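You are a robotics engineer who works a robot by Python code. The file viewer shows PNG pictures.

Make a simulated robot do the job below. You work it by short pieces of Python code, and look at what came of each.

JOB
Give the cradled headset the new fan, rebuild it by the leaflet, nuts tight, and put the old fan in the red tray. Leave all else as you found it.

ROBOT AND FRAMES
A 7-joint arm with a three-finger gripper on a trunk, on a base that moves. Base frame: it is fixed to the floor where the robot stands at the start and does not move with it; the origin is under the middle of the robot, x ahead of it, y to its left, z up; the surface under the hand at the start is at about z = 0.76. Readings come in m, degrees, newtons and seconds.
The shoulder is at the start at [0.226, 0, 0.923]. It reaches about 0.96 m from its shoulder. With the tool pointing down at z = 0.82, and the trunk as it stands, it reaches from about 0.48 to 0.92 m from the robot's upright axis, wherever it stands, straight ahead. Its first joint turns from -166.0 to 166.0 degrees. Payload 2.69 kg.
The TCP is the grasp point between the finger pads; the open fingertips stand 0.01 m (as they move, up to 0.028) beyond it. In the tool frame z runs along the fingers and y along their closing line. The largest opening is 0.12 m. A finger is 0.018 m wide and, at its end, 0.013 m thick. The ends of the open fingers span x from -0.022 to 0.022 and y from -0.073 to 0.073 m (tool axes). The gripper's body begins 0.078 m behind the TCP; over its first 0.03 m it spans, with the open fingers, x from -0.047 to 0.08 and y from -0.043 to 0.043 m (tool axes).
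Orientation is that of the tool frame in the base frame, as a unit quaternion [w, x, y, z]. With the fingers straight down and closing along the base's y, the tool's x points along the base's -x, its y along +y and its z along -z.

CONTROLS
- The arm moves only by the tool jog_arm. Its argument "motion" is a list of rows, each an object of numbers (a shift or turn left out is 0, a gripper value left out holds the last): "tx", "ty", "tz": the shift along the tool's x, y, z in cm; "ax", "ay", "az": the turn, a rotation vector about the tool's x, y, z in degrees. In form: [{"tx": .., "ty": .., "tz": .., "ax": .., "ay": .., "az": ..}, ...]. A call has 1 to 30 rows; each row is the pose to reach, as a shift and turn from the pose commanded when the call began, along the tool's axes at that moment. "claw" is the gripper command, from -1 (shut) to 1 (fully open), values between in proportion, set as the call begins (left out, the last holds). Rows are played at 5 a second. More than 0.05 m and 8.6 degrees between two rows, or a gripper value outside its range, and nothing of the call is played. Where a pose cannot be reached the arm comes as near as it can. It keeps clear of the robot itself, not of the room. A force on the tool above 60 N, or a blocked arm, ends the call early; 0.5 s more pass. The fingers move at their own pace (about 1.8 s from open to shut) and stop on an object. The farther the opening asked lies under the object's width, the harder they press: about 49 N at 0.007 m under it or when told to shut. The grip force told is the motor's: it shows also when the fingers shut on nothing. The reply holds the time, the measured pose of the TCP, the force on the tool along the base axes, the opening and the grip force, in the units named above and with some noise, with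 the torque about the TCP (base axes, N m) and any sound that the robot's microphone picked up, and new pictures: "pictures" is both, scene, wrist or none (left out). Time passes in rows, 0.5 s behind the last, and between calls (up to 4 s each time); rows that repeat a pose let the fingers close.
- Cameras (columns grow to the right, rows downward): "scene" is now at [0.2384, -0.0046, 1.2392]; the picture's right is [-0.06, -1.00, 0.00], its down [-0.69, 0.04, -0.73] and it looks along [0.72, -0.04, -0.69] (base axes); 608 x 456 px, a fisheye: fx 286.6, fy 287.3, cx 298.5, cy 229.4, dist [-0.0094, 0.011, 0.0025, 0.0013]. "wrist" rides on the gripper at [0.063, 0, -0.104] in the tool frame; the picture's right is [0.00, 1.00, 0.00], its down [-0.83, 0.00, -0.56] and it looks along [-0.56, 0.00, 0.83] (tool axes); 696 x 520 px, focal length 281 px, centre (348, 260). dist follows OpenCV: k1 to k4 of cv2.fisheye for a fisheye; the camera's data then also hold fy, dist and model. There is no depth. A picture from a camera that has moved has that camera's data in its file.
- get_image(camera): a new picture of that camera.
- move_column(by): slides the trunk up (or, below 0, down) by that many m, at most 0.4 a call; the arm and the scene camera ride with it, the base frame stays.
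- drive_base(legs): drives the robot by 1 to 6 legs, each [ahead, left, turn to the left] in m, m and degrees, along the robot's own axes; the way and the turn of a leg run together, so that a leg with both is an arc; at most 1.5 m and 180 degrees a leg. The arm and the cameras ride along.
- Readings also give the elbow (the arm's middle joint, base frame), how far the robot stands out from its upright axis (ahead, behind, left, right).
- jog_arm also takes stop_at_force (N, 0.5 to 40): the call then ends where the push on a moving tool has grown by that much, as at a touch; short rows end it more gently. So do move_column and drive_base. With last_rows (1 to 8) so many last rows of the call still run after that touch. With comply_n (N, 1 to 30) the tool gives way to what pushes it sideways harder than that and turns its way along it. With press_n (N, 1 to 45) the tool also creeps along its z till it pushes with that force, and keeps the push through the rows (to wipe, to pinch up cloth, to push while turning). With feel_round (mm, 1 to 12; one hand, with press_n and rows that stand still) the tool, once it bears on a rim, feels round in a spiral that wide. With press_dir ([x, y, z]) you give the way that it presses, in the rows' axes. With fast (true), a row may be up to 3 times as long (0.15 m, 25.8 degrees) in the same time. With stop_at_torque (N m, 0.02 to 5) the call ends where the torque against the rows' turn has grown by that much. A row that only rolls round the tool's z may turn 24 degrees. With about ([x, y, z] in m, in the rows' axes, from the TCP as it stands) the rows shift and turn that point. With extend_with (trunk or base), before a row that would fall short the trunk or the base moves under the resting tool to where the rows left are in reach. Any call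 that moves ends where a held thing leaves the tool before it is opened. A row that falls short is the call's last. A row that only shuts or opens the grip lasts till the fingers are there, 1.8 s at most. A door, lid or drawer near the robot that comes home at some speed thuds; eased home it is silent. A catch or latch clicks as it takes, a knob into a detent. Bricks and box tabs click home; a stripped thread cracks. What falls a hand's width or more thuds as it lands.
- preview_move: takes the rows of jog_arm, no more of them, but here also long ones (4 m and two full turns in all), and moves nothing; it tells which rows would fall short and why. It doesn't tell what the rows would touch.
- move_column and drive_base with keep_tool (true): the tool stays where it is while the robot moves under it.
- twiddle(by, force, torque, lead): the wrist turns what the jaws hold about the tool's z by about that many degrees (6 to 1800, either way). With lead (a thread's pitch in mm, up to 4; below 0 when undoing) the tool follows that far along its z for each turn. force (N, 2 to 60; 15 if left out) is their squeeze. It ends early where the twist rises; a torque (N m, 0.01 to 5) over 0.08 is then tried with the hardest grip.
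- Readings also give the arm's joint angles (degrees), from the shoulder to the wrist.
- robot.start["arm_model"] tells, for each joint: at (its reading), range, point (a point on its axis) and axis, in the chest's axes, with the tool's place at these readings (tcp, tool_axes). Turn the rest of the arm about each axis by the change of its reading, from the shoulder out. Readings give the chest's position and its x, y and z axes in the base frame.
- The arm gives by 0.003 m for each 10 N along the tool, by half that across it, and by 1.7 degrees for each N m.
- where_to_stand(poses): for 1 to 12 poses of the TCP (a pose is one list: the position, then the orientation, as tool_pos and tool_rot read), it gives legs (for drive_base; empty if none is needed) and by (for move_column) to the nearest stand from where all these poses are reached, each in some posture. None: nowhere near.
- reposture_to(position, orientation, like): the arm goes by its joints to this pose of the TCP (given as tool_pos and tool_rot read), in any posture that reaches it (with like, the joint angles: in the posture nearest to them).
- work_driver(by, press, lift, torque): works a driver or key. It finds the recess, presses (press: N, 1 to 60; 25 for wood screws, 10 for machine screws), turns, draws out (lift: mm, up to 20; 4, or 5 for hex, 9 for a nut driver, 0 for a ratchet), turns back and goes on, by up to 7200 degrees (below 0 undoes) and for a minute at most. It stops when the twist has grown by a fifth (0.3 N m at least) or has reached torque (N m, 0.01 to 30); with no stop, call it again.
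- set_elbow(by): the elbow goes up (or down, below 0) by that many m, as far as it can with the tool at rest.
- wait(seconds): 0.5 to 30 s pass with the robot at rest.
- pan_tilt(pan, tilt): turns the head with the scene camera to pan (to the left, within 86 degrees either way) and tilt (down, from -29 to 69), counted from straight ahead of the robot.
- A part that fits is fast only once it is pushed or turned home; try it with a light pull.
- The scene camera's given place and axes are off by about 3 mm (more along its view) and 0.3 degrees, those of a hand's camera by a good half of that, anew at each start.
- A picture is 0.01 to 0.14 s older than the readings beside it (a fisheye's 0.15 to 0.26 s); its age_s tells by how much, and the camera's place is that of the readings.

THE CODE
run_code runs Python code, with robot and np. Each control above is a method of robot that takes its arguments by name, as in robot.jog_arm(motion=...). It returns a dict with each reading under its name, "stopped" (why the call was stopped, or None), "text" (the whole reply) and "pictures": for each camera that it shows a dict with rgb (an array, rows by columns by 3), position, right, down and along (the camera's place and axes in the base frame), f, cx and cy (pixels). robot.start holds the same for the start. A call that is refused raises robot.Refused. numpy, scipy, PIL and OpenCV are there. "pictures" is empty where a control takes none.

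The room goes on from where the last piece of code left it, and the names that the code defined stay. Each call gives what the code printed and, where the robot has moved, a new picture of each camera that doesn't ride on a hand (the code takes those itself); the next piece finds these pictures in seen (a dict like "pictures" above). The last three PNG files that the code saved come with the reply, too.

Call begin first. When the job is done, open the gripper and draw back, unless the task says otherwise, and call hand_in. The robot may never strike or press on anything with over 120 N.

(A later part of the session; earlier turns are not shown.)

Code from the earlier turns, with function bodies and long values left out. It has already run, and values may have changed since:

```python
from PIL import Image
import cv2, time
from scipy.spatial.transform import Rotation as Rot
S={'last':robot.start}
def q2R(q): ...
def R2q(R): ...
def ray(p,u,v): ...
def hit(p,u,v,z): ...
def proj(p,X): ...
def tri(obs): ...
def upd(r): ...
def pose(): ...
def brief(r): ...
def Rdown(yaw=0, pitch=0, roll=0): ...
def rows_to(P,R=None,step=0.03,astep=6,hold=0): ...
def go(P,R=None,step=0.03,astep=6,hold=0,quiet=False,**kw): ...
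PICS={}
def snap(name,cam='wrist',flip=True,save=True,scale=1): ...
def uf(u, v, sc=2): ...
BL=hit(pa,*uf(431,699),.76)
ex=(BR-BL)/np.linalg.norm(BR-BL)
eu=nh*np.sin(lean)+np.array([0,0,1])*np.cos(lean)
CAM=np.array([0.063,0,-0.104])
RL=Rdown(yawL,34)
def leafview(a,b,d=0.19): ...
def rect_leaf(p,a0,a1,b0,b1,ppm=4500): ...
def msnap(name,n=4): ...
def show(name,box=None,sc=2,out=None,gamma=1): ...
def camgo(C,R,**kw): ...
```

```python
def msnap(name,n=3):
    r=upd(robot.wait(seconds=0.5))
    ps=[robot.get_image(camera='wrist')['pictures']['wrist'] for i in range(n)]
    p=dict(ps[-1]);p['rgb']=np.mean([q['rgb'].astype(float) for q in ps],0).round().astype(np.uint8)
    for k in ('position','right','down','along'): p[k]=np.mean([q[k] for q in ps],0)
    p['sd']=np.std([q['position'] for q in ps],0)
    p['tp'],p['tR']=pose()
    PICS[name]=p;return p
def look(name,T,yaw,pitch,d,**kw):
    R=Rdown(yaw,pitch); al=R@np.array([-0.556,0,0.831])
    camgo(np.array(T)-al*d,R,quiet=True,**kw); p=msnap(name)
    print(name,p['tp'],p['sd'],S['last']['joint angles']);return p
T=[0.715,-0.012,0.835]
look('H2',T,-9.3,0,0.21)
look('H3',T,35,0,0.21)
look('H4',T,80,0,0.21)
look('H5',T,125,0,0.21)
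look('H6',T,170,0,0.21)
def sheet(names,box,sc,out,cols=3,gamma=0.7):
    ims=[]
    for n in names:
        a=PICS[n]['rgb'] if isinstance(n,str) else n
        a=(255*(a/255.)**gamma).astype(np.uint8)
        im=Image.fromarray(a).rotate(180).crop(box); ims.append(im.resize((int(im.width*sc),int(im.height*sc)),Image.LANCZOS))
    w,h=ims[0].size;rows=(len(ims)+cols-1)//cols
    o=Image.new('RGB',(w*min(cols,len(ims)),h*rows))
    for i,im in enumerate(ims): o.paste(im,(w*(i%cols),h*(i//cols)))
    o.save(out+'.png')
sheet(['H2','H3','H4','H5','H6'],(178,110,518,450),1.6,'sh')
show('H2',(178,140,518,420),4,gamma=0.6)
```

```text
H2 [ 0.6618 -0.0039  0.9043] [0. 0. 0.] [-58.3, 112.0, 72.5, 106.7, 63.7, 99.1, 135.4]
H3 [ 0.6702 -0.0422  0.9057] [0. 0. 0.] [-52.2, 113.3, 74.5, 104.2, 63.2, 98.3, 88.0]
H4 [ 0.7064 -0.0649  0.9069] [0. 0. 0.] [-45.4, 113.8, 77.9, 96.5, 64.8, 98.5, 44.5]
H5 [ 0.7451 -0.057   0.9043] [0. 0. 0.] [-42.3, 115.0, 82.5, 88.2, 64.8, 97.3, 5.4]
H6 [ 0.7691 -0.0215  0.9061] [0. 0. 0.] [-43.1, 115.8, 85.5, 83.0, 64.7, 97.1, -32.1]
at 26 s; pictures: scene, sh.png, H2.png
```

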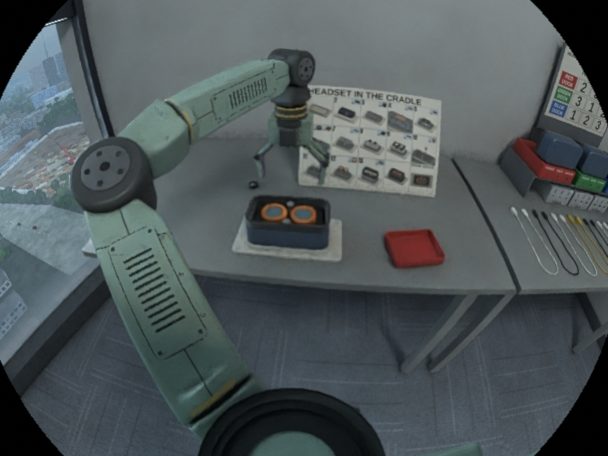

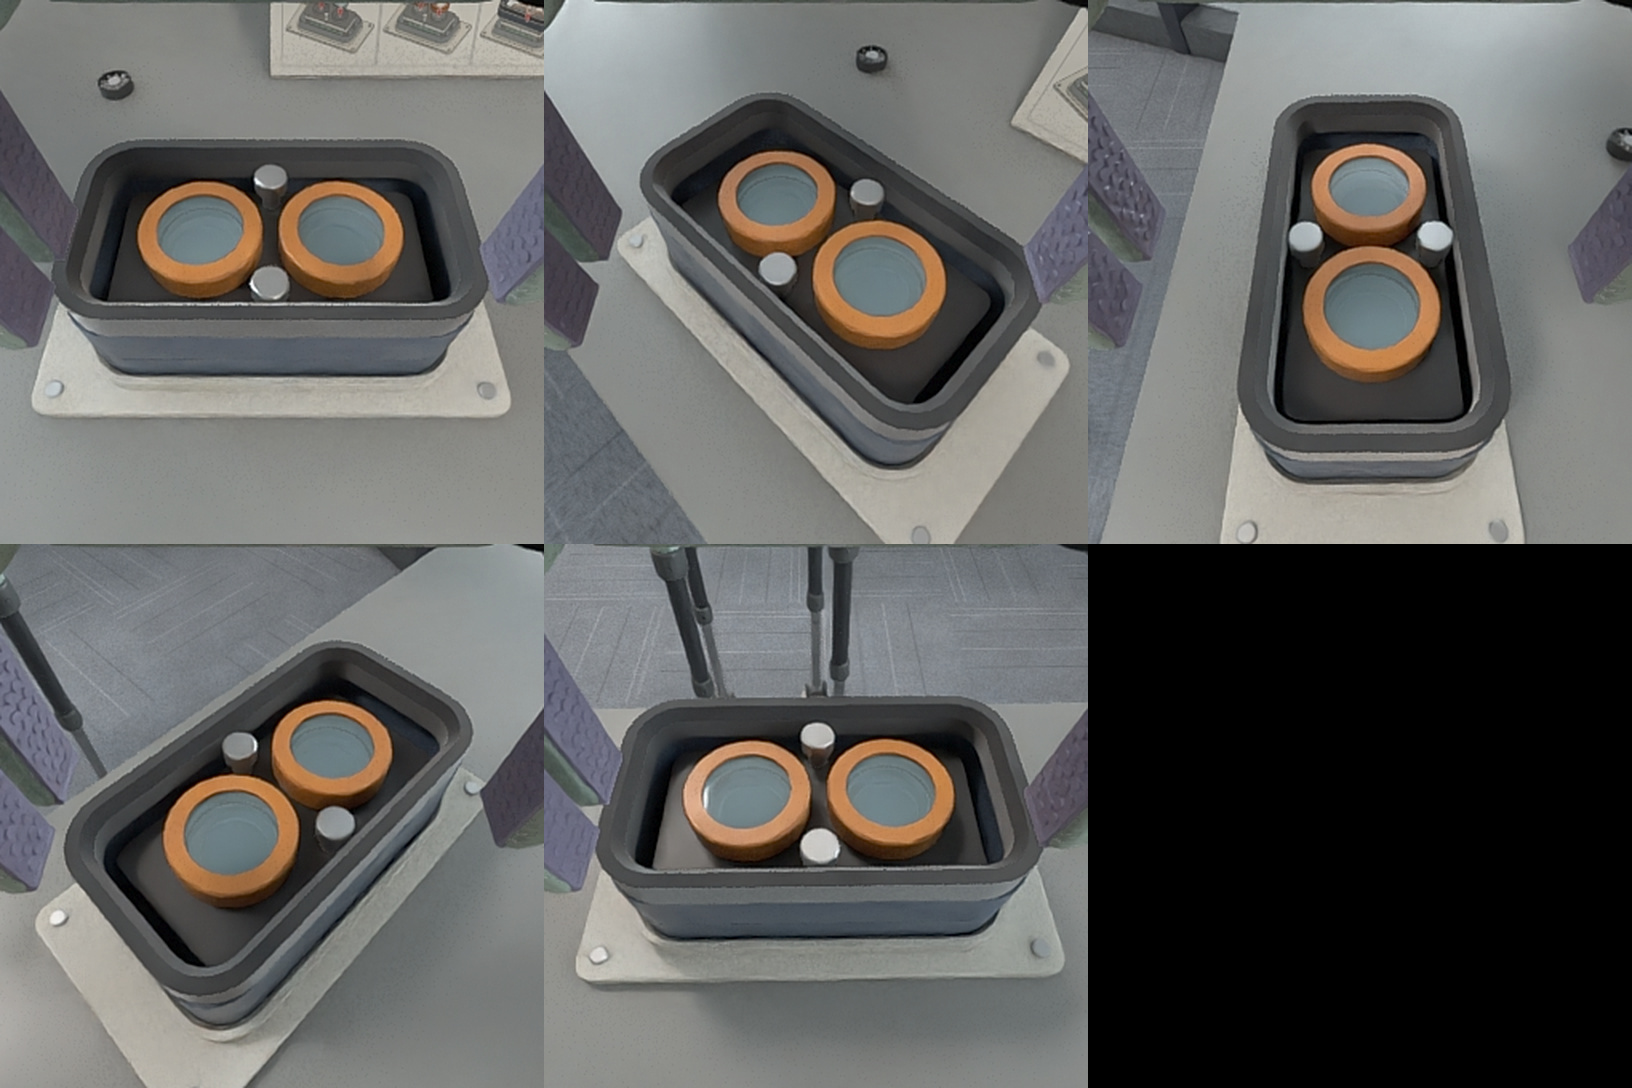

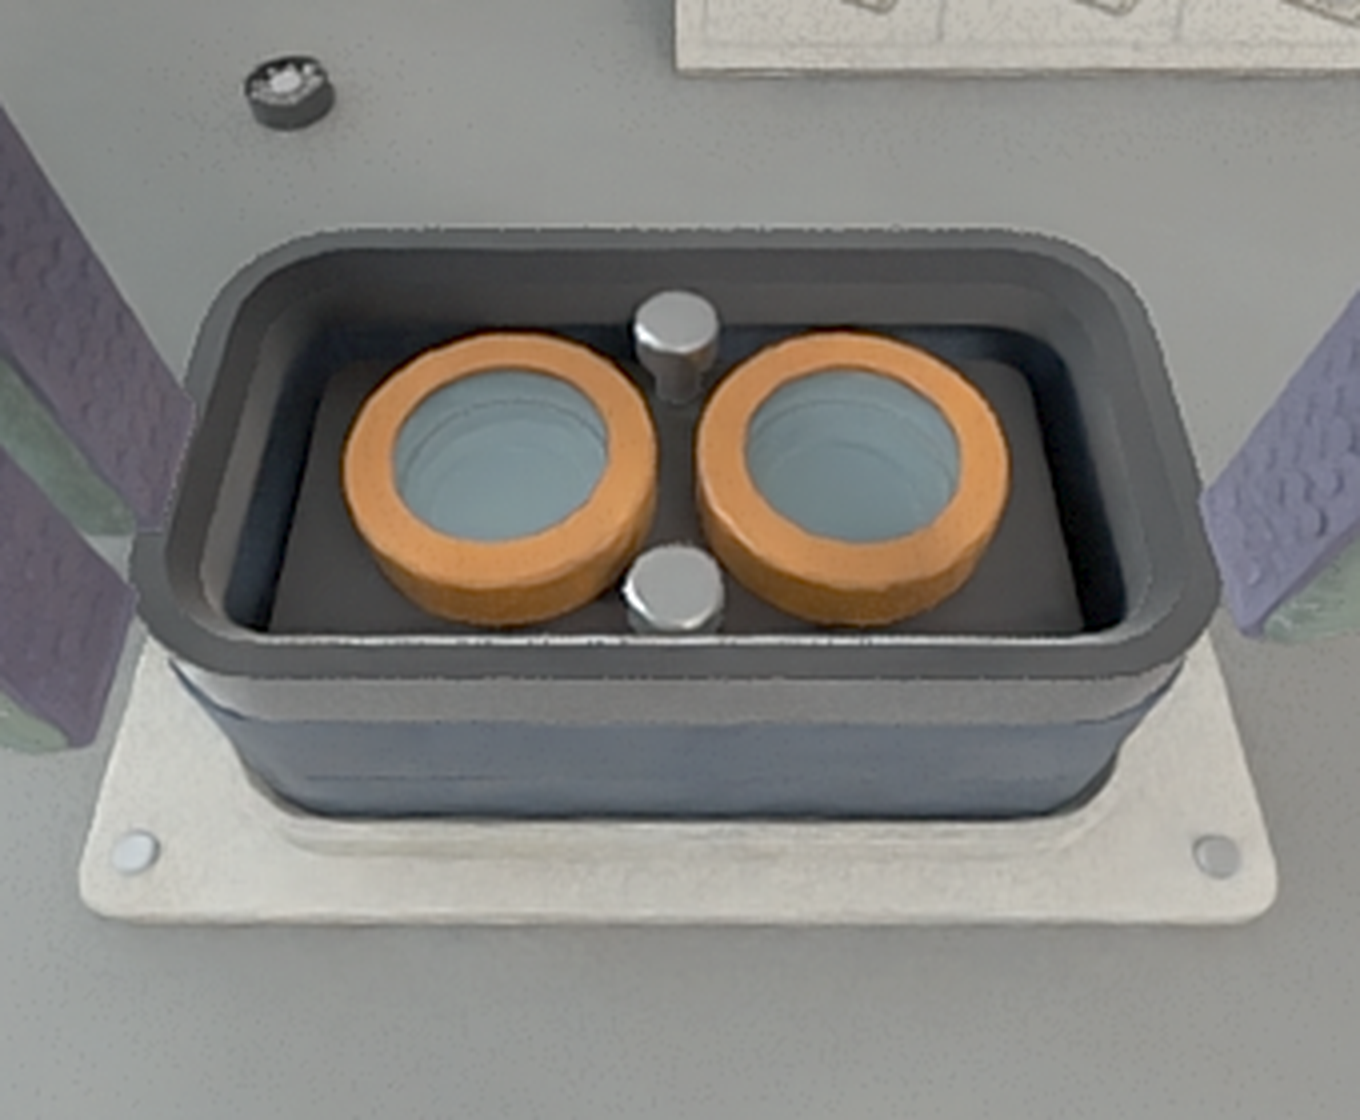

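```python
from scipy.optimize import least_squares
from scipy import ndimage as ndi
from skimage import measure
```

```text
Traceback (most recent call last):
  File "code10", line 4, in <module>
    from skimage import measure
ModuleNotFoundError: No module named 'skimage'
at 26 s; pictures: none, as the robot has not moved
```

```python
from scipy.optimize import least_squares
from scipy import ndimage as ndi
def camR(p): return np.stack([p['right'],p['down'],p['along']],1)
def fixcam(p,c):
    # c: 3 shift (m, camera axes), 3 rotvec (rad, camera axes)
    q=dict(p);R=camR(p)
    q['position']=p['position']+R@c[:3]
    R2=R@Rot.from_rotvec(c[3:6]).as_matrix()
    q['right'],q['down'],q['along']=R2[:,0],R2[:,1],R2[:,2]
    return q
def hits(p,uv,z):
    uv=np.atleast_2d(uv)
    d=np.outer((uv[:,0]-p['cx'])/p['f'],p['right'])+np.outer((uv[:,1]-p['cy'])/p['f'],p['down'])+p['along']
    return p['position']+d*((z-p['position'][2])/d[:,2])[:,None]
def ring_holes(p):
    a=p['rgb'].astype(float);f=(a[...,0]-a[...,2])/(a.sum(2)+20)
    m=(f>0.15)&(a[...,1]>a[...,2]*1.25)
    cs,h=cv2.findContours(m.astype(np.uint8),cv2.RETR_CCOMP,cv2.CHAIN_APPROX_NONE)
    out=[]
    g=a[...,0]-a[...,2]
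    for c,hh in zip(cs,h[0]):
        if hh[3]>=0 and cv2.contourArea(c)>500:
            c=c[:,0].astype(float);ce=c.mean(0);pts=[]
            for q in c[::3]:
                n=(q-ce)/np.linalg.norm(q-ce);t=np.linspace(-4,3,71)
                v=ndi.map_coordinates(g,[q[1]+t*n[1],q[0]+t*n[0]],order=1)
                th=(v[:10].mean()+v[-10:].mean())/2
                i=np.argmax(v>th);pts.append(q+n*t[i])
            out.append(np.array(pts))
    return out
names=['H1','H2','H3','H4','H5','H6']
obs=[]
for n in names:
    hs=ring_holes(PICS[n])
    for h in hs:
        X=hits(PICS[n],h,0.835);k=0 if X[:,1].mean()>-0.012 else 1
        obs.append((n,k,h));print(n,k,X.mean(0))
def res(x,useC=True):
    out=[]
    for n,k,h in obs:
        p=fixcam(PICS[n],x[6:12] if useC else np.zeros(6))
        X=hits(p,h,x[4]);out.append((np.linalg.norm(X[:,:2]-x[2*k:2*k+2],axis=1)-x[5])*1000/np.sqrt(len(h))/0.15)
    return np.concatenate(out+[x[6:9]/0.002,x[9:12]/0.003])
x0=np.r_[0.72,0.02,0.71,-0.045,0.835,0.02,np.zeros(6)]
for useC in (False,True):
    o=least_squares(res,x0,args=(useC,),x_scale=0.001);print(o.x,o.cost)
    for n,k,h in obs:
        X=hits(fixcam(PICS[n],o.x[6:12]),h,o.x[4])[:,:2]
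        A=np.c_[2*X,np.ones(len(X))];s=np.linalg.lstsq(A,(X**2).sum(1),rcond=None)[0]
        print(n,k,(s[:2]-o.x[2*k:2*k+2])*1000,np.sqrt(s[2]+s[0]**2+s[1]**2)*1000)
for n in names:
    p=PICS[n];print(n,p['tR'].T@(p['position']-p['tp']),p['tR'].T@p['along'],p['tR'].T@p['right'])
```

```text
H1 0 [0.7244 0.0204 0.835 ]
H1 1 [ 0.7133 -0.0455  0.835 ]
H2 0 [0.7246 0.0197 0.835 ]
H2 1 [ 0.7138 -0.0464  0.835 ]
H3 0 [0.7261 0.0204 0.835 ]
H3 1 [ 0.7155 -0.0459  0.835 ]
H4 0 [0.7267 0.0189 0.835 ]
H4 1 [ 0.7157 -0.0465  0.835 ]
H5 0 [0.7253 0.0224 0.835 ]
H5 1 [ 0.7143 -0.0439  0.835 ]
H6 0 [0.7244 0.0223 0.835 ]
H6 1 [ 0.7135 -0.0439  0.835 ]
[ 0.725   0.0202  0.7143 -0.0451  0.8367  0.0204  0.      0.      0.
  0.      0.      0.    ] 273.4153117652126
H1 0 [-0.6444 -0.1565] 20.444951030975325
H1 1 [-0.6695 -0.1828] 20.47696330764375
H2 0 [-0.9429 -0.8335] 20.251967068793633
H2 1 [-0.943  -0.8254] 20.29274106935692
H3 0 [ 0.7987 -0.509 ] 20.280632377249802
H3 1 [ 0.7459 -0.6175] 20.468513392463365
H4 0 [ 1.4901 -1.7312] 20.138047406242244
H4 1 [ 1.3618 -1.2805] 20.342113226966198
H5 0 [0.2736 1.5727] 20.37229532831808
H5 1 [0.1199 1.2957] 20.4742442130519
H6 0 [-0.4351  1.6353] 20.337616011072303
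H6 1 [-0.3944  1.6267] 20.269773374589224
[ 0.7244  0.0201  0.714  -0.0442  0.8366  0.02    0.0006 -0.0009  0.0037
 -0.0047  0.0031 -0.0013] 100.88074260764544
H1 0 [0.1261 0.5584] 20.089467248929815
H1 1 [0.1388 0.6791] 20.09051981187357
H2 0 [-0.2717  0.0581] 19.957131687989953
H2 1 [-0.2469  0.1136] 19.975934371357777
H3 0 [0.5785 0.3634] 20.002910156500306
H3 1 [0.4574 0.17  ] 20.13224224412415
H4 0 [ 0.6202 -1.6094] 19.85759224750237
H4 1 [ 0.5614 -1.3253] 20.001493495934042
H5 0 [-0.5257  0.5828] 20.070119082821495
H5 1 [-0.517   0.2875] 20.144598588749847
H6 0 [-0.3815  0.0392] 20.013327313089047
H6 1 [-0.3048  0.0931] 19.96684265158689
Traceback (most recent call last):
  File "code11", line 53, in <module>
    p=PICS[n];print(n,p['tR'].T@(p['position']-p['tp']),p['tR'].T@p['along'],p['tR'].T@p['right'])
                      ~^^^^^^
KeyError: 'tR'
at 26 s; pictures: none, as the robot has not moved
```

```python
for n in names[1:]:
    p=PICS[n];print(n,p['tR'].T@(p['position']-p['tp']),p['tR'].T@p['along'],p['tR'].T@p['right'])
for i in range(6):
    r=upd(robot.wait(seconds=0.5));p=robot.get_image(camera='wrist')['pictures']['wrist']
    h=ring_holes(p)
    print(r['tool_pos'],r['tool_rot'],r['contact_force'],p['position'],p['along'],[x.mean(0).round(2) for x in h],r['chest position'],r['robot x, y, heading'])
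```

```text
H2 [ 0.064  -0.0003 -0.1054] [-0.5542  0.0003  0.8324] [0.0036 0.9999 0.0021]
H3 [ 0.0631 -0.0005 -0.105 ] [-0.5569  0.0004  0.8306] [0.0033 1.     0.0017]
H4 [ 0.0633 -0.0007 -0.1033] [-0.5549  0.001   0.8319] [0.0038 1.     0.0013]
H5 [ 0.0623 -0.0006 -0.1052] [-0.5563  0.0033  0.831 ] [ 0.0036  1.     -0.0015]
H6 [ 0.0617 -0.0004 -0.1039] [-0.5556  0.0028  0.8314] [0.0054 1.     0.0004]
[0.7691, -0.0215, 0.9061] [0.0, 0.996, -0.091, -0.001] [0.0, 1.2, 0.1] [ 0.83   -0.0323  1.0099] [-0.5486  0.0985 -0.8303] [array([300.61, 255.12]), array([391.24, 254.02])] [0.1244, 0.0001, 0.9227] [-0.0001, -0.0024, -0.1]
[0.7691, -0.0215, 0.906] [0.0, 0.996, -0.091, -0.001] [-0.2, 0.7, -0.4] [ 0.8301 -0.0323  1.0099] [-0.5486  0.0984 -0.8303] [array([300.6 , 255.15]), array([391.25, 254.05])] [0.1244, 0.0001, 0.9227] [-0.0001, -0.0024, -0.1]
[0.7691, -0.0215, 0.906] [0.0, 0.996, -0.091, -0.001] [-0.1, 0.1, 0.2] [ 0.8301 -0.0323  1.0099] [-0.5486  0.0984 -0.8303] [array([300.59, 255.14]), array([391.28, 254.07])] [0.1244, 0.0001, 0.9227] [-0.0001, -0.0024, -0.1]
[0.7691, -0.0215, 0.9061] [0.0, 0.996, -0.091, -0.001] [0.1, -0.2, 0.3] [ 0.8301 -0.0323  1.0099] [-0.5486  0.0984 -0.8303] [array([300.62, 255.16]), array([392.54, 254.19])] [0.1244, 0.0001, 0.9227] [-0.0001, -0.0024, -0.1]
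[0.7691, -0.0215, 0.906] [0.0, 0.996, -0.091, -0.001] [-0.7, 0.2, -1.3] [ 0.8301 -0.0323  1.0099] [-0.5486  0.0984 -0.8303] [array([300.62, 255.15]), array([392.22, 253.83])] [0.1244, 0.0001, 0.9227] [-0.0001, -0.0024, -0.1]
[0.7691, -0.0215, 0.9061] [0.0, 0.996, -0.091, -0.001] [0.3, 0.7, -0.3] [ 0.8301 -0.0323  1.0099] [-0.5486  0.0984 -0.8303] [array([300.62, 255.12]), array([391.59, 254.  ])] [0.1244, 0.0001, 0.9227] [-0.0001, -0.0024, -0.1]
at 29 s; pictures: scene
```

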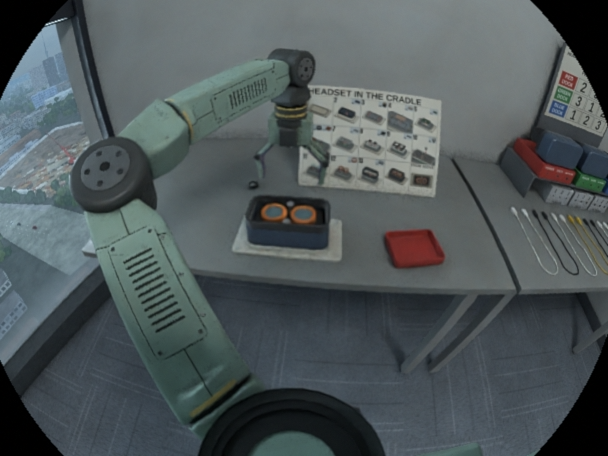

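```python
def circfit(X):
    A=np.c_[2*X,np.ones(len(X))];s=np.linalg.lstsq(A,(X**2).sum(1),rcond=None)[0]
    return s[:2],np.sqrt(s[2]+s[0]**2+s[1]**2)
p0=PICS['H6'];tp0=p0['tp'];R0=p0['tR']
def vis(p):
    q=dict(p0);cs=[circfit(hits(q,h,0.8366)[:,:2]) for h in ring_holes(p)]
    cs.sort(key=lambda c:c[0][1])
    return np.r_[np.mean([c[0] for c in cs],0),np.linalg.norm(cs[0][0]-cs[1][0])]
v0=vis(p0);cum=np.zeros(3)
for d in [(1,0,0),(1,0,0),(-1,0,0),(-1,0,0),(0,1,0),(0,1,0),(0,-1,0),(0,-1,0),(.1,0,0),(.1,0,0),(-.2,0,0),(0,0,-3),(0,0,3)]:
    r=upd(robot.jog_arm(motion=[dict(tx=d[0],ty=d[1],tz=d[2])]*3));p=robot.get_image(camera='wrist')['pictures']['wrist']
    cum+=R0@np.array(d)*10
    print('cmd',cum.round(1),'read',((np.array(r['tool_pos'])-tp0)*1000).round(1),'cam',((p['position']-p0['position'])*1000).round(1),'vis',((v0-vis(p))*1000).round(2),r['tool_rot'],r['chest position'])
```

```text
cmd [ 9.8 -1.8 -0. ] read [ 8.4 -0.8  0.3] cam [ 9.9 -2.2  0.2] vis [ 8.45 -1.29  0.13] [-0.001, 0.996, -0.091, -0.002] [0.1243, 0.0001, 0.9227]
cmd [19.7 -3.6 -0. ] read [19.1 -3.7  0.6] cam [19.6 -3.  -0.1] vis [17.96 -3.08  0.34] [0.0, 0.996, -0.091, -0.001] [0.1243, 0.0001, 0.9227]
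cmd [ 9.8 -1.8 -0. ] read [ 9.5 -0.5  0.3] cam [10.  -0.1  0.1] vis [ 9.81 -0.25  0.03] [-0.001, 0.996, -0.091, 0.0] [0.1245, 0.0001, 0.9227]
cmd [0. 0. 0.] read [0.  0.6 0. ] cam [0.7 2.1 0.2] vis [-0.2   1.1   0.09] [0.0, 0.996, -0.091, 0.0] [0.1244, 0.0001, 0.9227]
cmd [-1.8 -9.8  0. ] read [ -1.8 -10.1   0.5] cam [-1.  -9.1  0.9] vis [-1.96 -8.82  0.11] [-0.001, 0.996, -0.091, -0.001] [0.1244, 0.0002, 0.9227]
cmd [ -3.6 -19.7   0. ] read [ -3.2 -20.    0.8] cam [ -2.3 -20.3  -0.2] vis [ -3.44 -18.98  -0.14] [-0.001, 0.996, -0.091, -0.001] [0.1244, 0.0002, 0.9227]
cmd [-1.8 -9.8  0. ] read [-2.2 -9.3  0. ] cam [ -1.5 -10.4  -0.3] vis [-2.59 -9.13 -0.18] [0.0, 0.996, -0.091, -0.001] [0.1244, -0.0, 0.9227]
cmd [0. 0. 0.] read [-1.9  0.5  0.3] cam [-1.2  1.6  0.6] vis [-1.48  1.07 -0.07] [0.0, 0.996, -0.091, -0.001] [0.1244, -0.0, 0.9227]
cmd [ 1.  -0.2 -0. ] read [-0.4  1.  -0.5] cam [ 1.8  0.1 -0.4] vis [ 0.06  0.91 -0.01] [-0.001, 0.996, -0.091, -0.001] [0.1244, 0.0001, 0.9227]
cmd [ 2.  -0.4 -0. ] read [ 1.  -0.7 -0.7] cam [ 1.7  1.1 -0.6] vis [ 1.1   0.81 -0.03] [0.0, 0.996, -0.091, -0.001] [0.1244, 0.0001, 0.9227]
cmd [0. 0. 0.] read [-0.2  0.4 -0.3] cam [1.2 0.9 0. ] vis [ 0.13  0.87 -0.07] [0.0, 0.996, -0.091, -0.001] [0.1244, 0.0001, 0.9227]
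cmd [ 0.1 -0.  30. ] read [-1.   0.6 30.1] cam [ 0.6  3.  30.5] vis [-17.27   4.35   9.93] [0.0, 0.996, -0.091, -0.001] [0.1245, 0.0002, 0.9226]
cmd [0. 0. 0.] read [0.1 0.7 0.7] cam [0.5 2.7 0.1] vis [-0.12  2.17  0.22] [-0.001, 0.996, -0.091, -0.001] [0.1242, 0.0001, 0.9227]
at 38 s; pictures: scene
```

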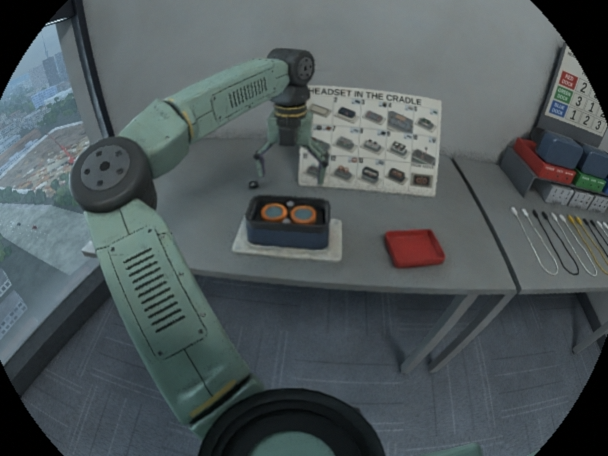

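```python
def claw(c,n=4,**kw):
    r=upd(robot.jog_arm(motion=[dict(tx=0)]*n,claw=c,**kw));return r
go([0.76,-0.02,0.94],Rdown(170,0),quiet=True)
for i,c in enumerate([0.5,0,-0.5,-0.73,-1]):
    r=claw(c,6);print(c,r['width'],r['grip_force'],r['tool_pos']);msnap(f'F{i}')
claw(1,6)
sheet(['F0','F1','F2','F3','F4'],(148,80,548,420),1.4,'sh')
```

```text
0.5 0.0899 0.0 [0.7598, -0.0203, 0.9396]
0 0.0597 0.1 [0.7598, -0.0203, 0.9396]
-0.5 0.0301 0.0 [0.7598, -0.0203, 0.9396]
-0.73 0.016 0.1 [0.7598, -0.0203, 0.9396]
-1 0.0 40.3 [0.7598, -0.0203, 0.9396]
at 53 s; pictures: scene, sh.png
```

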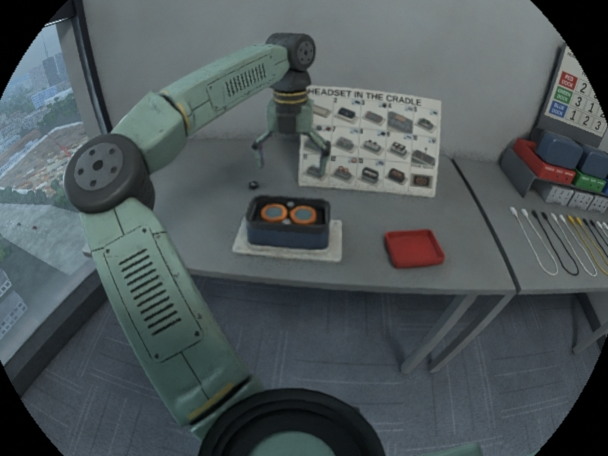

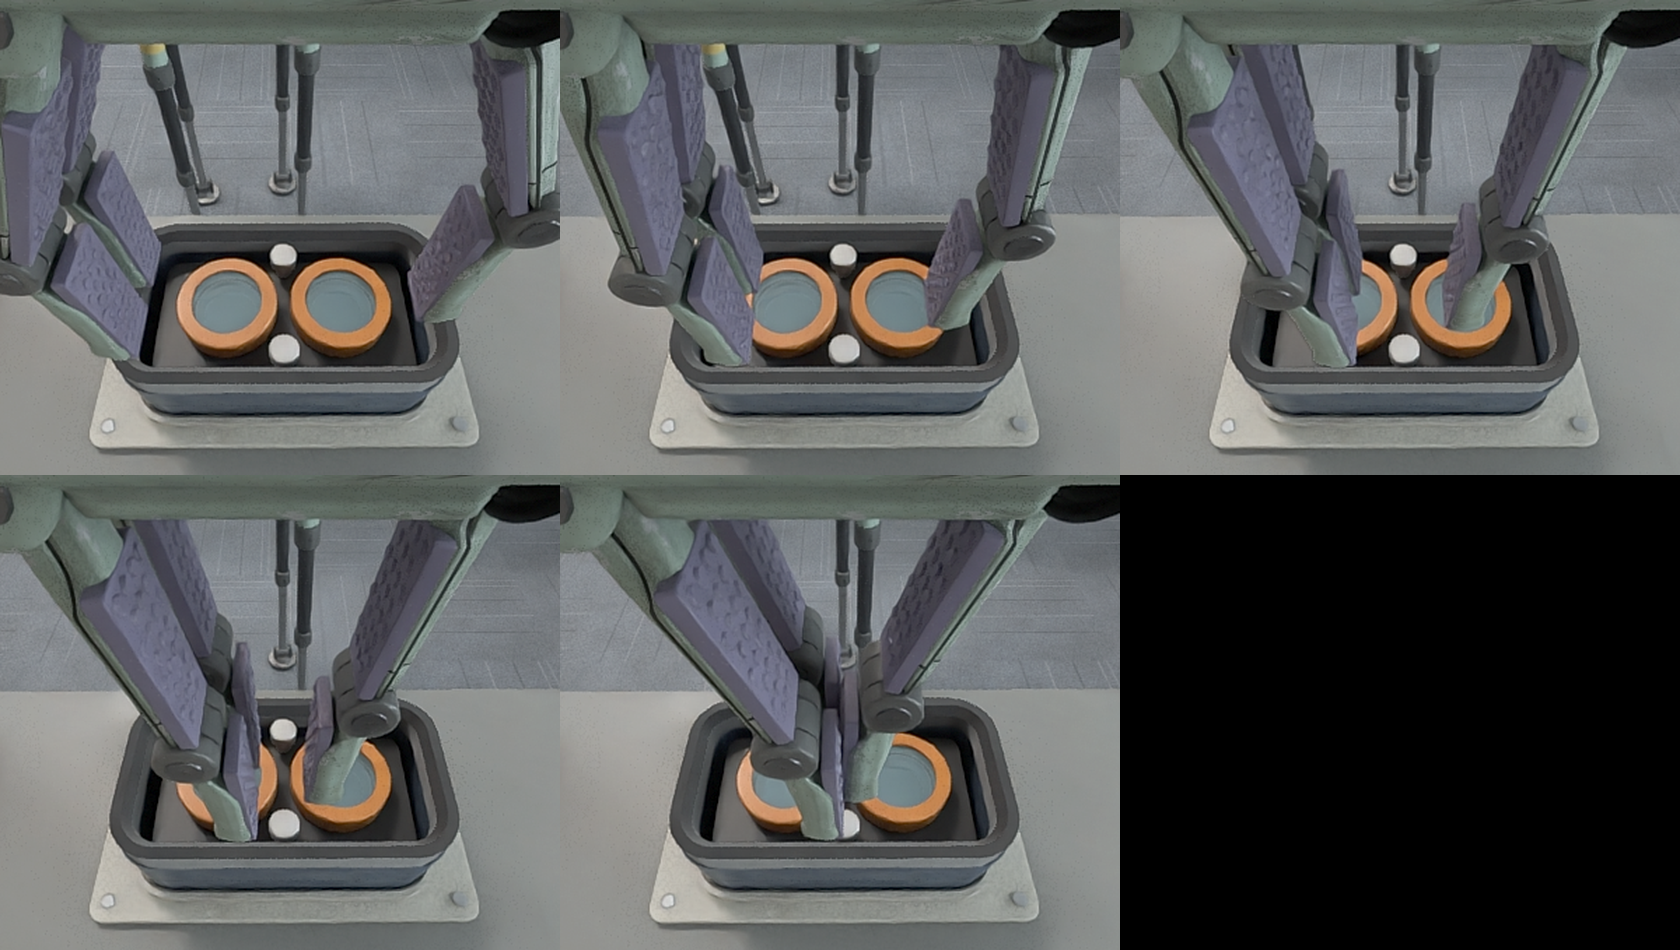

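```python
def us(u,v,box=(178,110),sc=1.6,w=544,h=544):
    return 696-((u%w)/sc+box[0])-0.5,520-((v%h)/sc+box[1])-0.5
PT={'nutF':{'H2':(270,179),'H3':(867,192),'H4':(1436,236),'H5':(335,823),'H6':(820,844)},
    'nutN':{'H2':(269,282),'H3':(778,268),'H4':(1305,236),'H5':(240,746),'H6':(817,737)},
    'bNL':{'H2':(54,389),'H3':(636,241)},'bNR':{'H2':(487,390),'H3':(920,535),'H4':(1246,532),'H5':(58,918)},
    'bFR':{'H3':(1046,358),'H4':(1499,531),'H6':(599,955)},'bFL':{'H5':(472,788),'H6':(1039,947)}}
PT={k:{n:us(*uv) for n,uv in d.items()} for k,d in PT.items()}
PT['nutF']['H1']=uf(687,459);PT['nutN']['H1']=uf(685,632)
keys=list(PT)
X0=np.array([tri([(PICS[n],*uv) for n,uv in PT[k].items()])[0] for k in keys])
def unpack(x):
    return x[:6],x[6:12],x[12:30].reshape(6,3),x[30:].reshape(6,6)
def res2(x):
    g,c,X,e=unpack(x);out=[]
    P={n:fixcam(PICS[n],c+e[i]) for i,n in enumerate(names)}
    for n,k,h in obs:
        Y=hits(P[n],h,g[4]);out.append((np.linalg.norm(Y[:,:2]-g[2*k:2*k+2],axis=1)-g[5])*1000/np.sqrt(len(h))/0.05)
    for j,k in enumerate(keys):
        for n,uv in PT[k].items(): out.append((proj(P[n],X[j])[0]-uv)/0.5)
    out+=[c[:3]/0.002,c[3:]/0.003,(e[:,:3]/0.0006).ravel(),(e[:,3:]/0.0015).ravel()]
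    return np.concatenate(out)
o2=least_squares(res2,np.r_[o.x[:6],np.zeros(6),X0.ravel(),np.zeros(36)],x_scale=0.001)
g,CAL,X,e=unpack(o2.x);print(o2.cost,g,CAL*1000);print(e*1000)
cov=np.linalg.inv(o2.jac.T@o2.jac);print('sd',np.sqrt(np.diag(cov))[:12]*1000)
O=np.r_[(g[:2]+g[2:4])/2,0];dv=g[:2]-g[2:4];YAW=np.degrees(np.arctan2(-dv[0],dv[1]));print(O,YAW,np.linalg.norm(dv))
RW=Rot.from_euler('z',YAW,degrees=True).as_matrix()
def W(a,b,z): return O+RW@np.array([a,b,z])/1000
def toW(P): return (np.array(P)-O)@RW*1000
for k,x in zip(keys,X): print(k,toW(x).round(1))
FIX={n:fixcam(PICS[n],CAL+e[i]) for i,n in enumerate(names)}
def ortho(p,z,a0=-70,a1=70,b0=-110,b1=110,ppm=6,gamma=0.6,grid=10):
    B,A=np.meshgrid(np.arange(b1,b0,-1/ppm),np.arange(a1,a0,-1/ppm))
    X=O+np.stack([A,B,np.full(A.shape,z)],-1)@RW.T/1000
    uv=proj(p,X.reshape(-1,3)).reshape(A.shape+(2,)).astype(np.float32)
    im=cv2.remap(p['rgb'],uv[...,0],uv[...,1],cv2.INTER_CUBIC)
    im=(255*(im/255.)**gamma).astype(np.uint8).copy()
    if grid:
        for a in range(int(np.ceil(a0/grid))*grid,int(a1)+1,grid):
            for b in range(int(np.ceil(b0/grid))*grid,int(b1)+1,grid):
                cv2.drawMarker(im,(int(round((b1-b)*ppm)),int(round((a1-a)*ppm))),(255,255,0) if a and b else (255,0,0),cv2.MARKER_CROSS,5,1)
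            cv2.putText(im,str(a),(2,int((a1-a)*ppm)+4),0,0.4,(0,255,255),1)
        for b in range(int(np.ceil(b0/grid))*grid,int(b1)+1,grid): cv2.putText(im,str(b),(int((b1-b)*ppm)-10,12),0,0.4,(0,255,255),1)
    return im
def savei(ims,out,cols=1):
    h=max(i.shape[0] for i in ims);w=max(i.shape[1] for i in ims);rows=(len(ims)+cols-1)//cols
    o=np.zeros((h*rows,w*cols,3),np.uint8)
    for i,im in enumerate(ims): o[h*(i//cols):h*(i//cols)+im.shape[0],w*(i%cols):w*(i%cols)+im.shape[1]]=im
    Image.fromarray(o).save(out+'.png')
savei([ortho(FIX[n],848,ppm=4) for n in ('H1','H2','H4','H6')],'o',2)
```

```text
61.03144284319242 [ 0.7247  0.0201  0.714  -0.0445  0.8385  0.0201] [ 0.5956 -0.9916  1.3454 -9.1444  2.5167  0.9285]
[[-0.5338 -0.244  -0.3043  0.3986 -0.5933  0.2063]
 [-0.1045  0.2655 -0.0596 -1.3675  0.3326  0.0005]
 [-0.0371 -0.145   0.2913  0.5442  0.1733 -1.0336]
 [ 0.5906  0.8355  0.2534 -1.676   0.8883 -0.8382]
 [ 0.0665 -0.4823  0.5412  0.145  -0.8822  1.0948]
 [ 0.0719 -0.3189 -0.6009 -0.3303  0.7106  0.8024]]
sd [0.3331 0.5062 0.3288 0.4129 1.4861 0.2104 0.4669 0.8267 1.9783 1.5887
 1.8754 2.5262]
[ 0.7194 -0.0122  0.    ] -9.365437949963702 0.06543411780209231
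nutF [ 29.4   0.1 840.7]
nutN [-29.5   0.1 840.5]
bNL [-55.3 111.5 773.4]
bNR [ -55.1 -111.1  774.4]
bFR [  55.5 -111.   774.3]
bFL [ 55.4 108.8 777.6]
at 53 s; pictures: o.png
```

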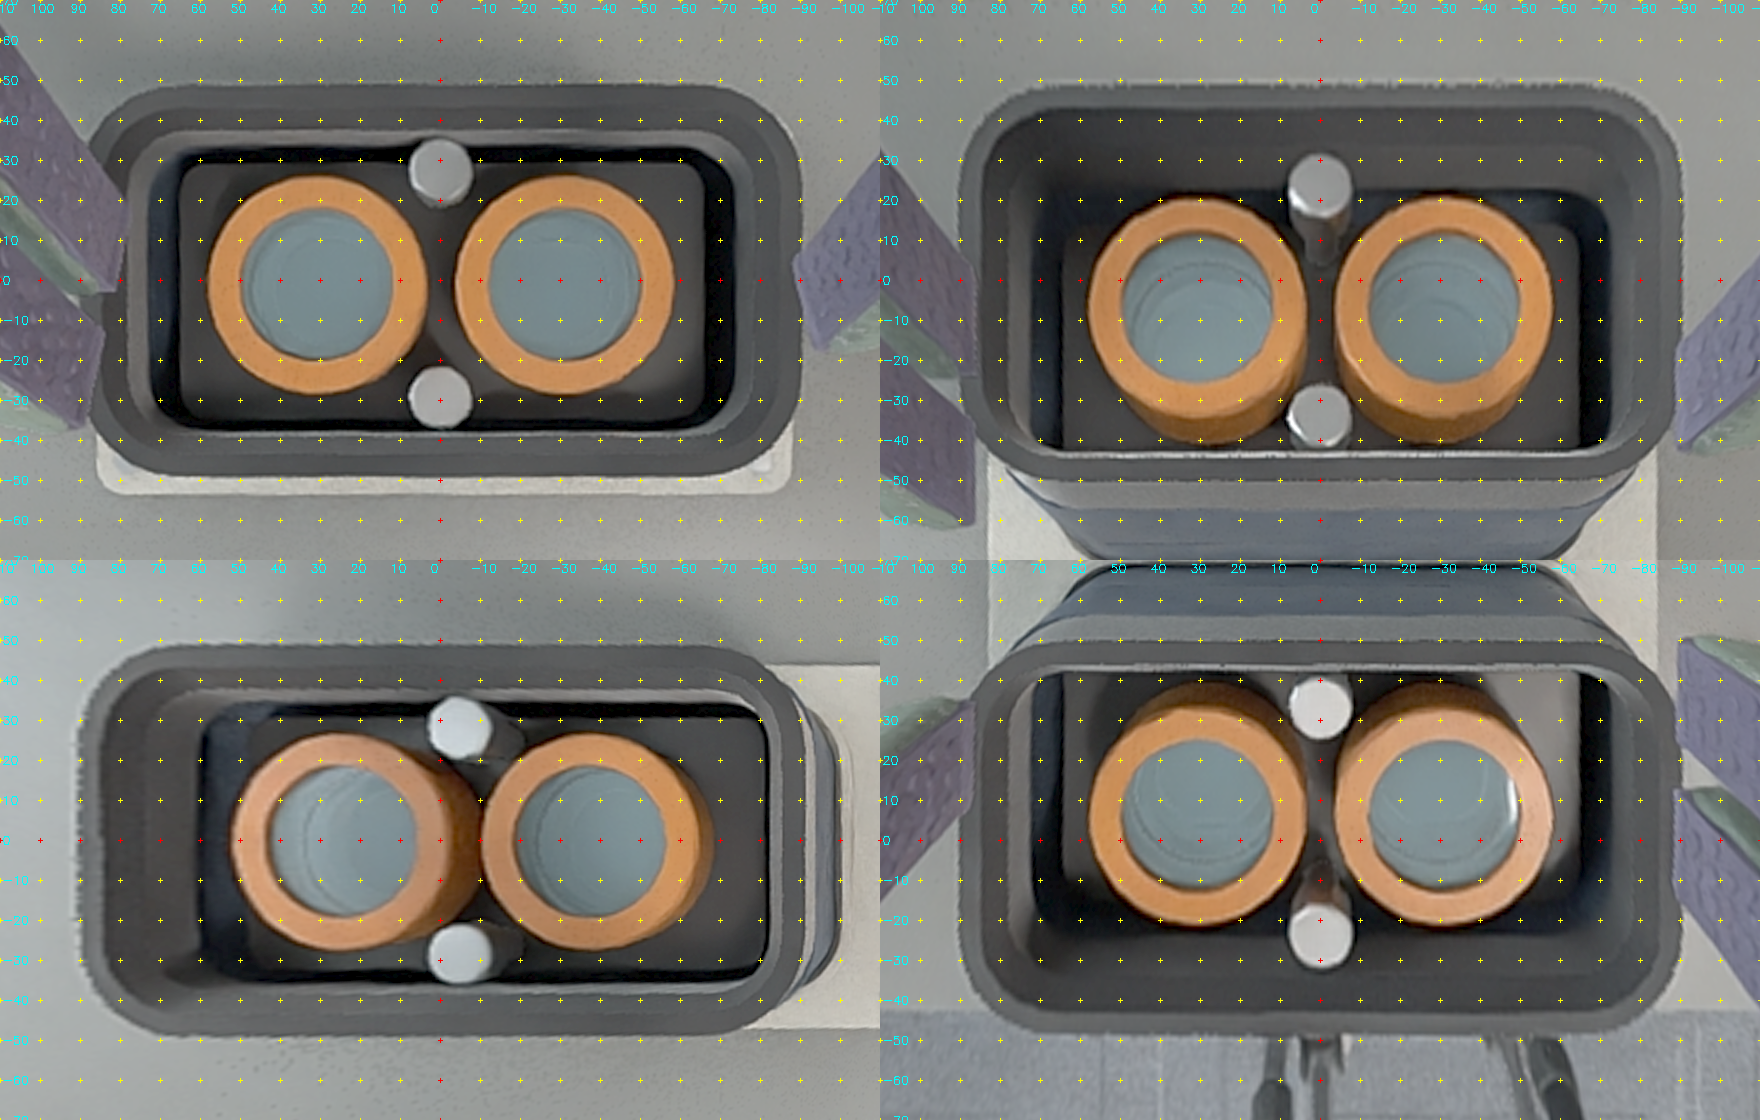

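```python
# nominal camera in the tool frame (mean of given, plus calibration)
Rs=np.mean([PICS[n]['tR'].T@camR(PICS[n]) for n in names[1:]+['F0']],0);U,_,Vt=np.linalg.svd(Rs);Rs=U@Vt
ts=np.mean([PICS[n]['tR'].T@(PICS[n]['position']-PICS[n]['tp']) for n in names[1:]+['F0']],0)
CT=fixcam(dict(position=ts,right=Rs[:,0],down=Rs[:,1],along=Rs[:,2],f=281.,cx=348.,cy=260.),CAL);print(CT)
def planeview(p,y,ppm=8):
    # view of tool plane y=const: columns x from -30..30 mm, rows z from -30..40
    Xg,Zg=np.meshgrid(np.arange(-30,30,1/ppm),np.arange(-30,40,1/ppm))
    uv=proj(CT,np.stack([Xg,np.full(Xg.shape,y),Zg],-1).reshape(-1,3)/1000).reshape(Xg.shape+(2,)).astype(np.float32)
    im=cv2.remap(p['rgb'],uv[...,0],uv[...,1],cv2.INTER_CUBIC);im=(255*(im/255.)**0.7).astype(np.uint8).copy()
    for x in range(-30,31,10):
        for z in range(-30,41,10): cv2.drawMarker(im,((x+30)*ppm,(z+30)*ppm),(255,255,0) if x and z else (255,0,0),cv2.MARKER_CROSS,5,1)
    return im
savei([planeview(PICS[n],s*w,6) for s in (-1,1) for n,w in (('H6',60),('F0',45),('F1',30),('F2',15))],'o',4)
sheet(['F3','F4'],(288,200,408,360),6,'sh')
```

```text
{'position': array([ 0.0628,  0.0003, -0.1026]), 'right': array([ 0.0046,  1.    , -0.0016]), 'down': array([-0.8263,  0.0029, -0.5632]), 'along': array([-0.5632,  0.0039,  0.8263]), 'f': 281.0, 'cx': 348.0, 'cy': 260.0}
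at 53 s; pictures: o.png, sh.png
```

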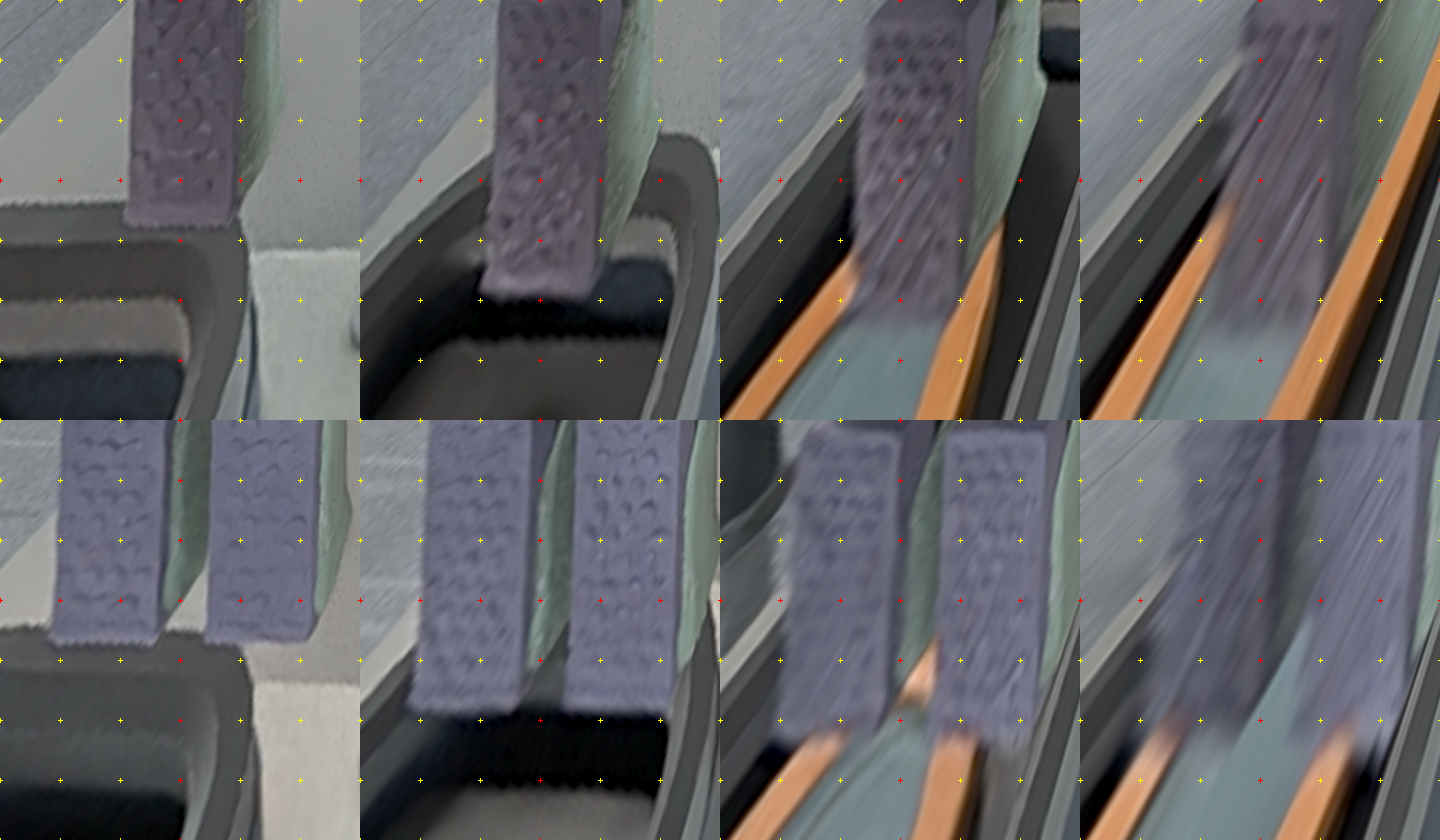

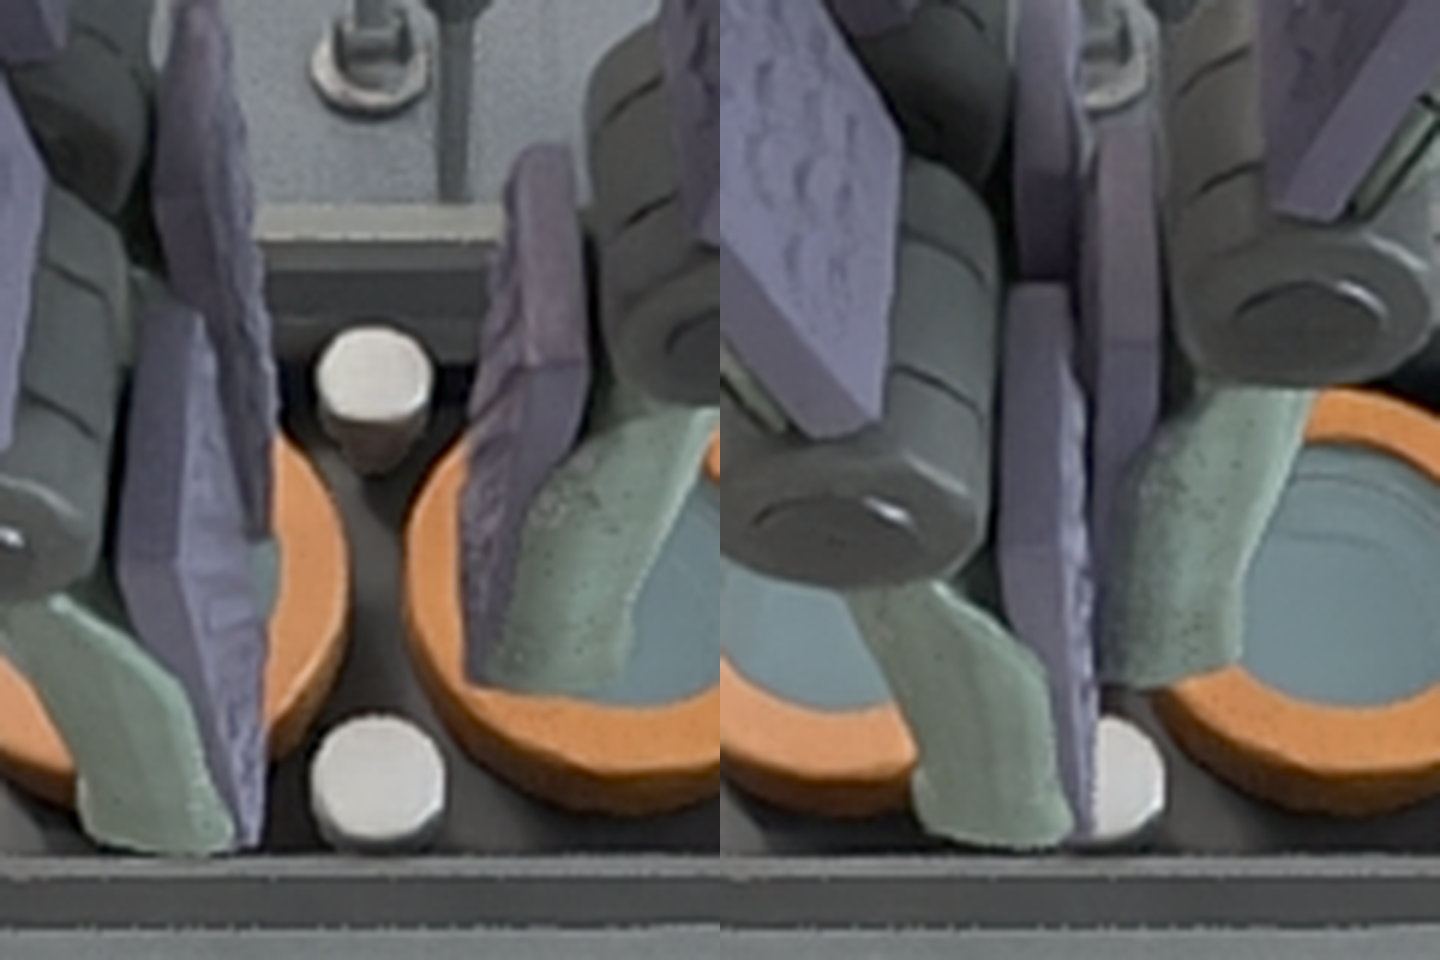

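```python
def sideview(p,a,b0=-130,b1=130,z0=750,z1=860,ppm=5,gamma=0.6,axis='a'):
    B,Z=np.meshgrid(np.arange(b1,b0,-1/ppm),np.arange(z1,z0,-1/ppm))
    L=np.stack([np.full(B.shape,a),B,Z],-1) if axis=='a' else np.stack([B,np.full(B.shape,a),Z],-1)
    X=O+L@RW.T/1000
    uv=proj(p,X.reshape(-1,3)).reshape(B.shape+(2,)).astype(np.float32)
    im=cv2.remap(p['rgb'],uv[...,0],uv[...,1],cv2.INTER_CUBIC);im=(255*(im/255.)**gamma).astype(np.uint8).copy()
    for z in range(z0,z1+1,10):
        for b in range(b0,b1+1,10): cv2.drawMarker(im,(int((b1-b)*ppm),int((z1-z)*ppm)),(255,255,0) if b else (255,0,0),cv2.MARKER_CROSS,5,1)
        cv2.putText(im,str(z),(2,int((z1-z)*ppm)+4),0,0.4,(0,255,255),1)
    return im
def WR(yaw=0,pitch=0): return Rdown(YAW+yaw,pitch)
def fs(name,n=3):
    p=msnap(name,n);FIX[name]=fixcam(p,CAL);return FIX[name]
go(W(0,0,940),WR(90),quiet=True)
go(W(-60,0,930),WR(0,15),quiet=True)
go(W(-110,0,860),WR(0,30),quiet=True,hold=1)
fs('S1');show('S1',(148,140,548,420),3.5,gamma=0.6)
savei([sideview(FIX['S1'],-50),sideview(FIX['H2'],-50)],'o')
```

```text
at 62 s; pictures: scene, S1.png, o.png
```

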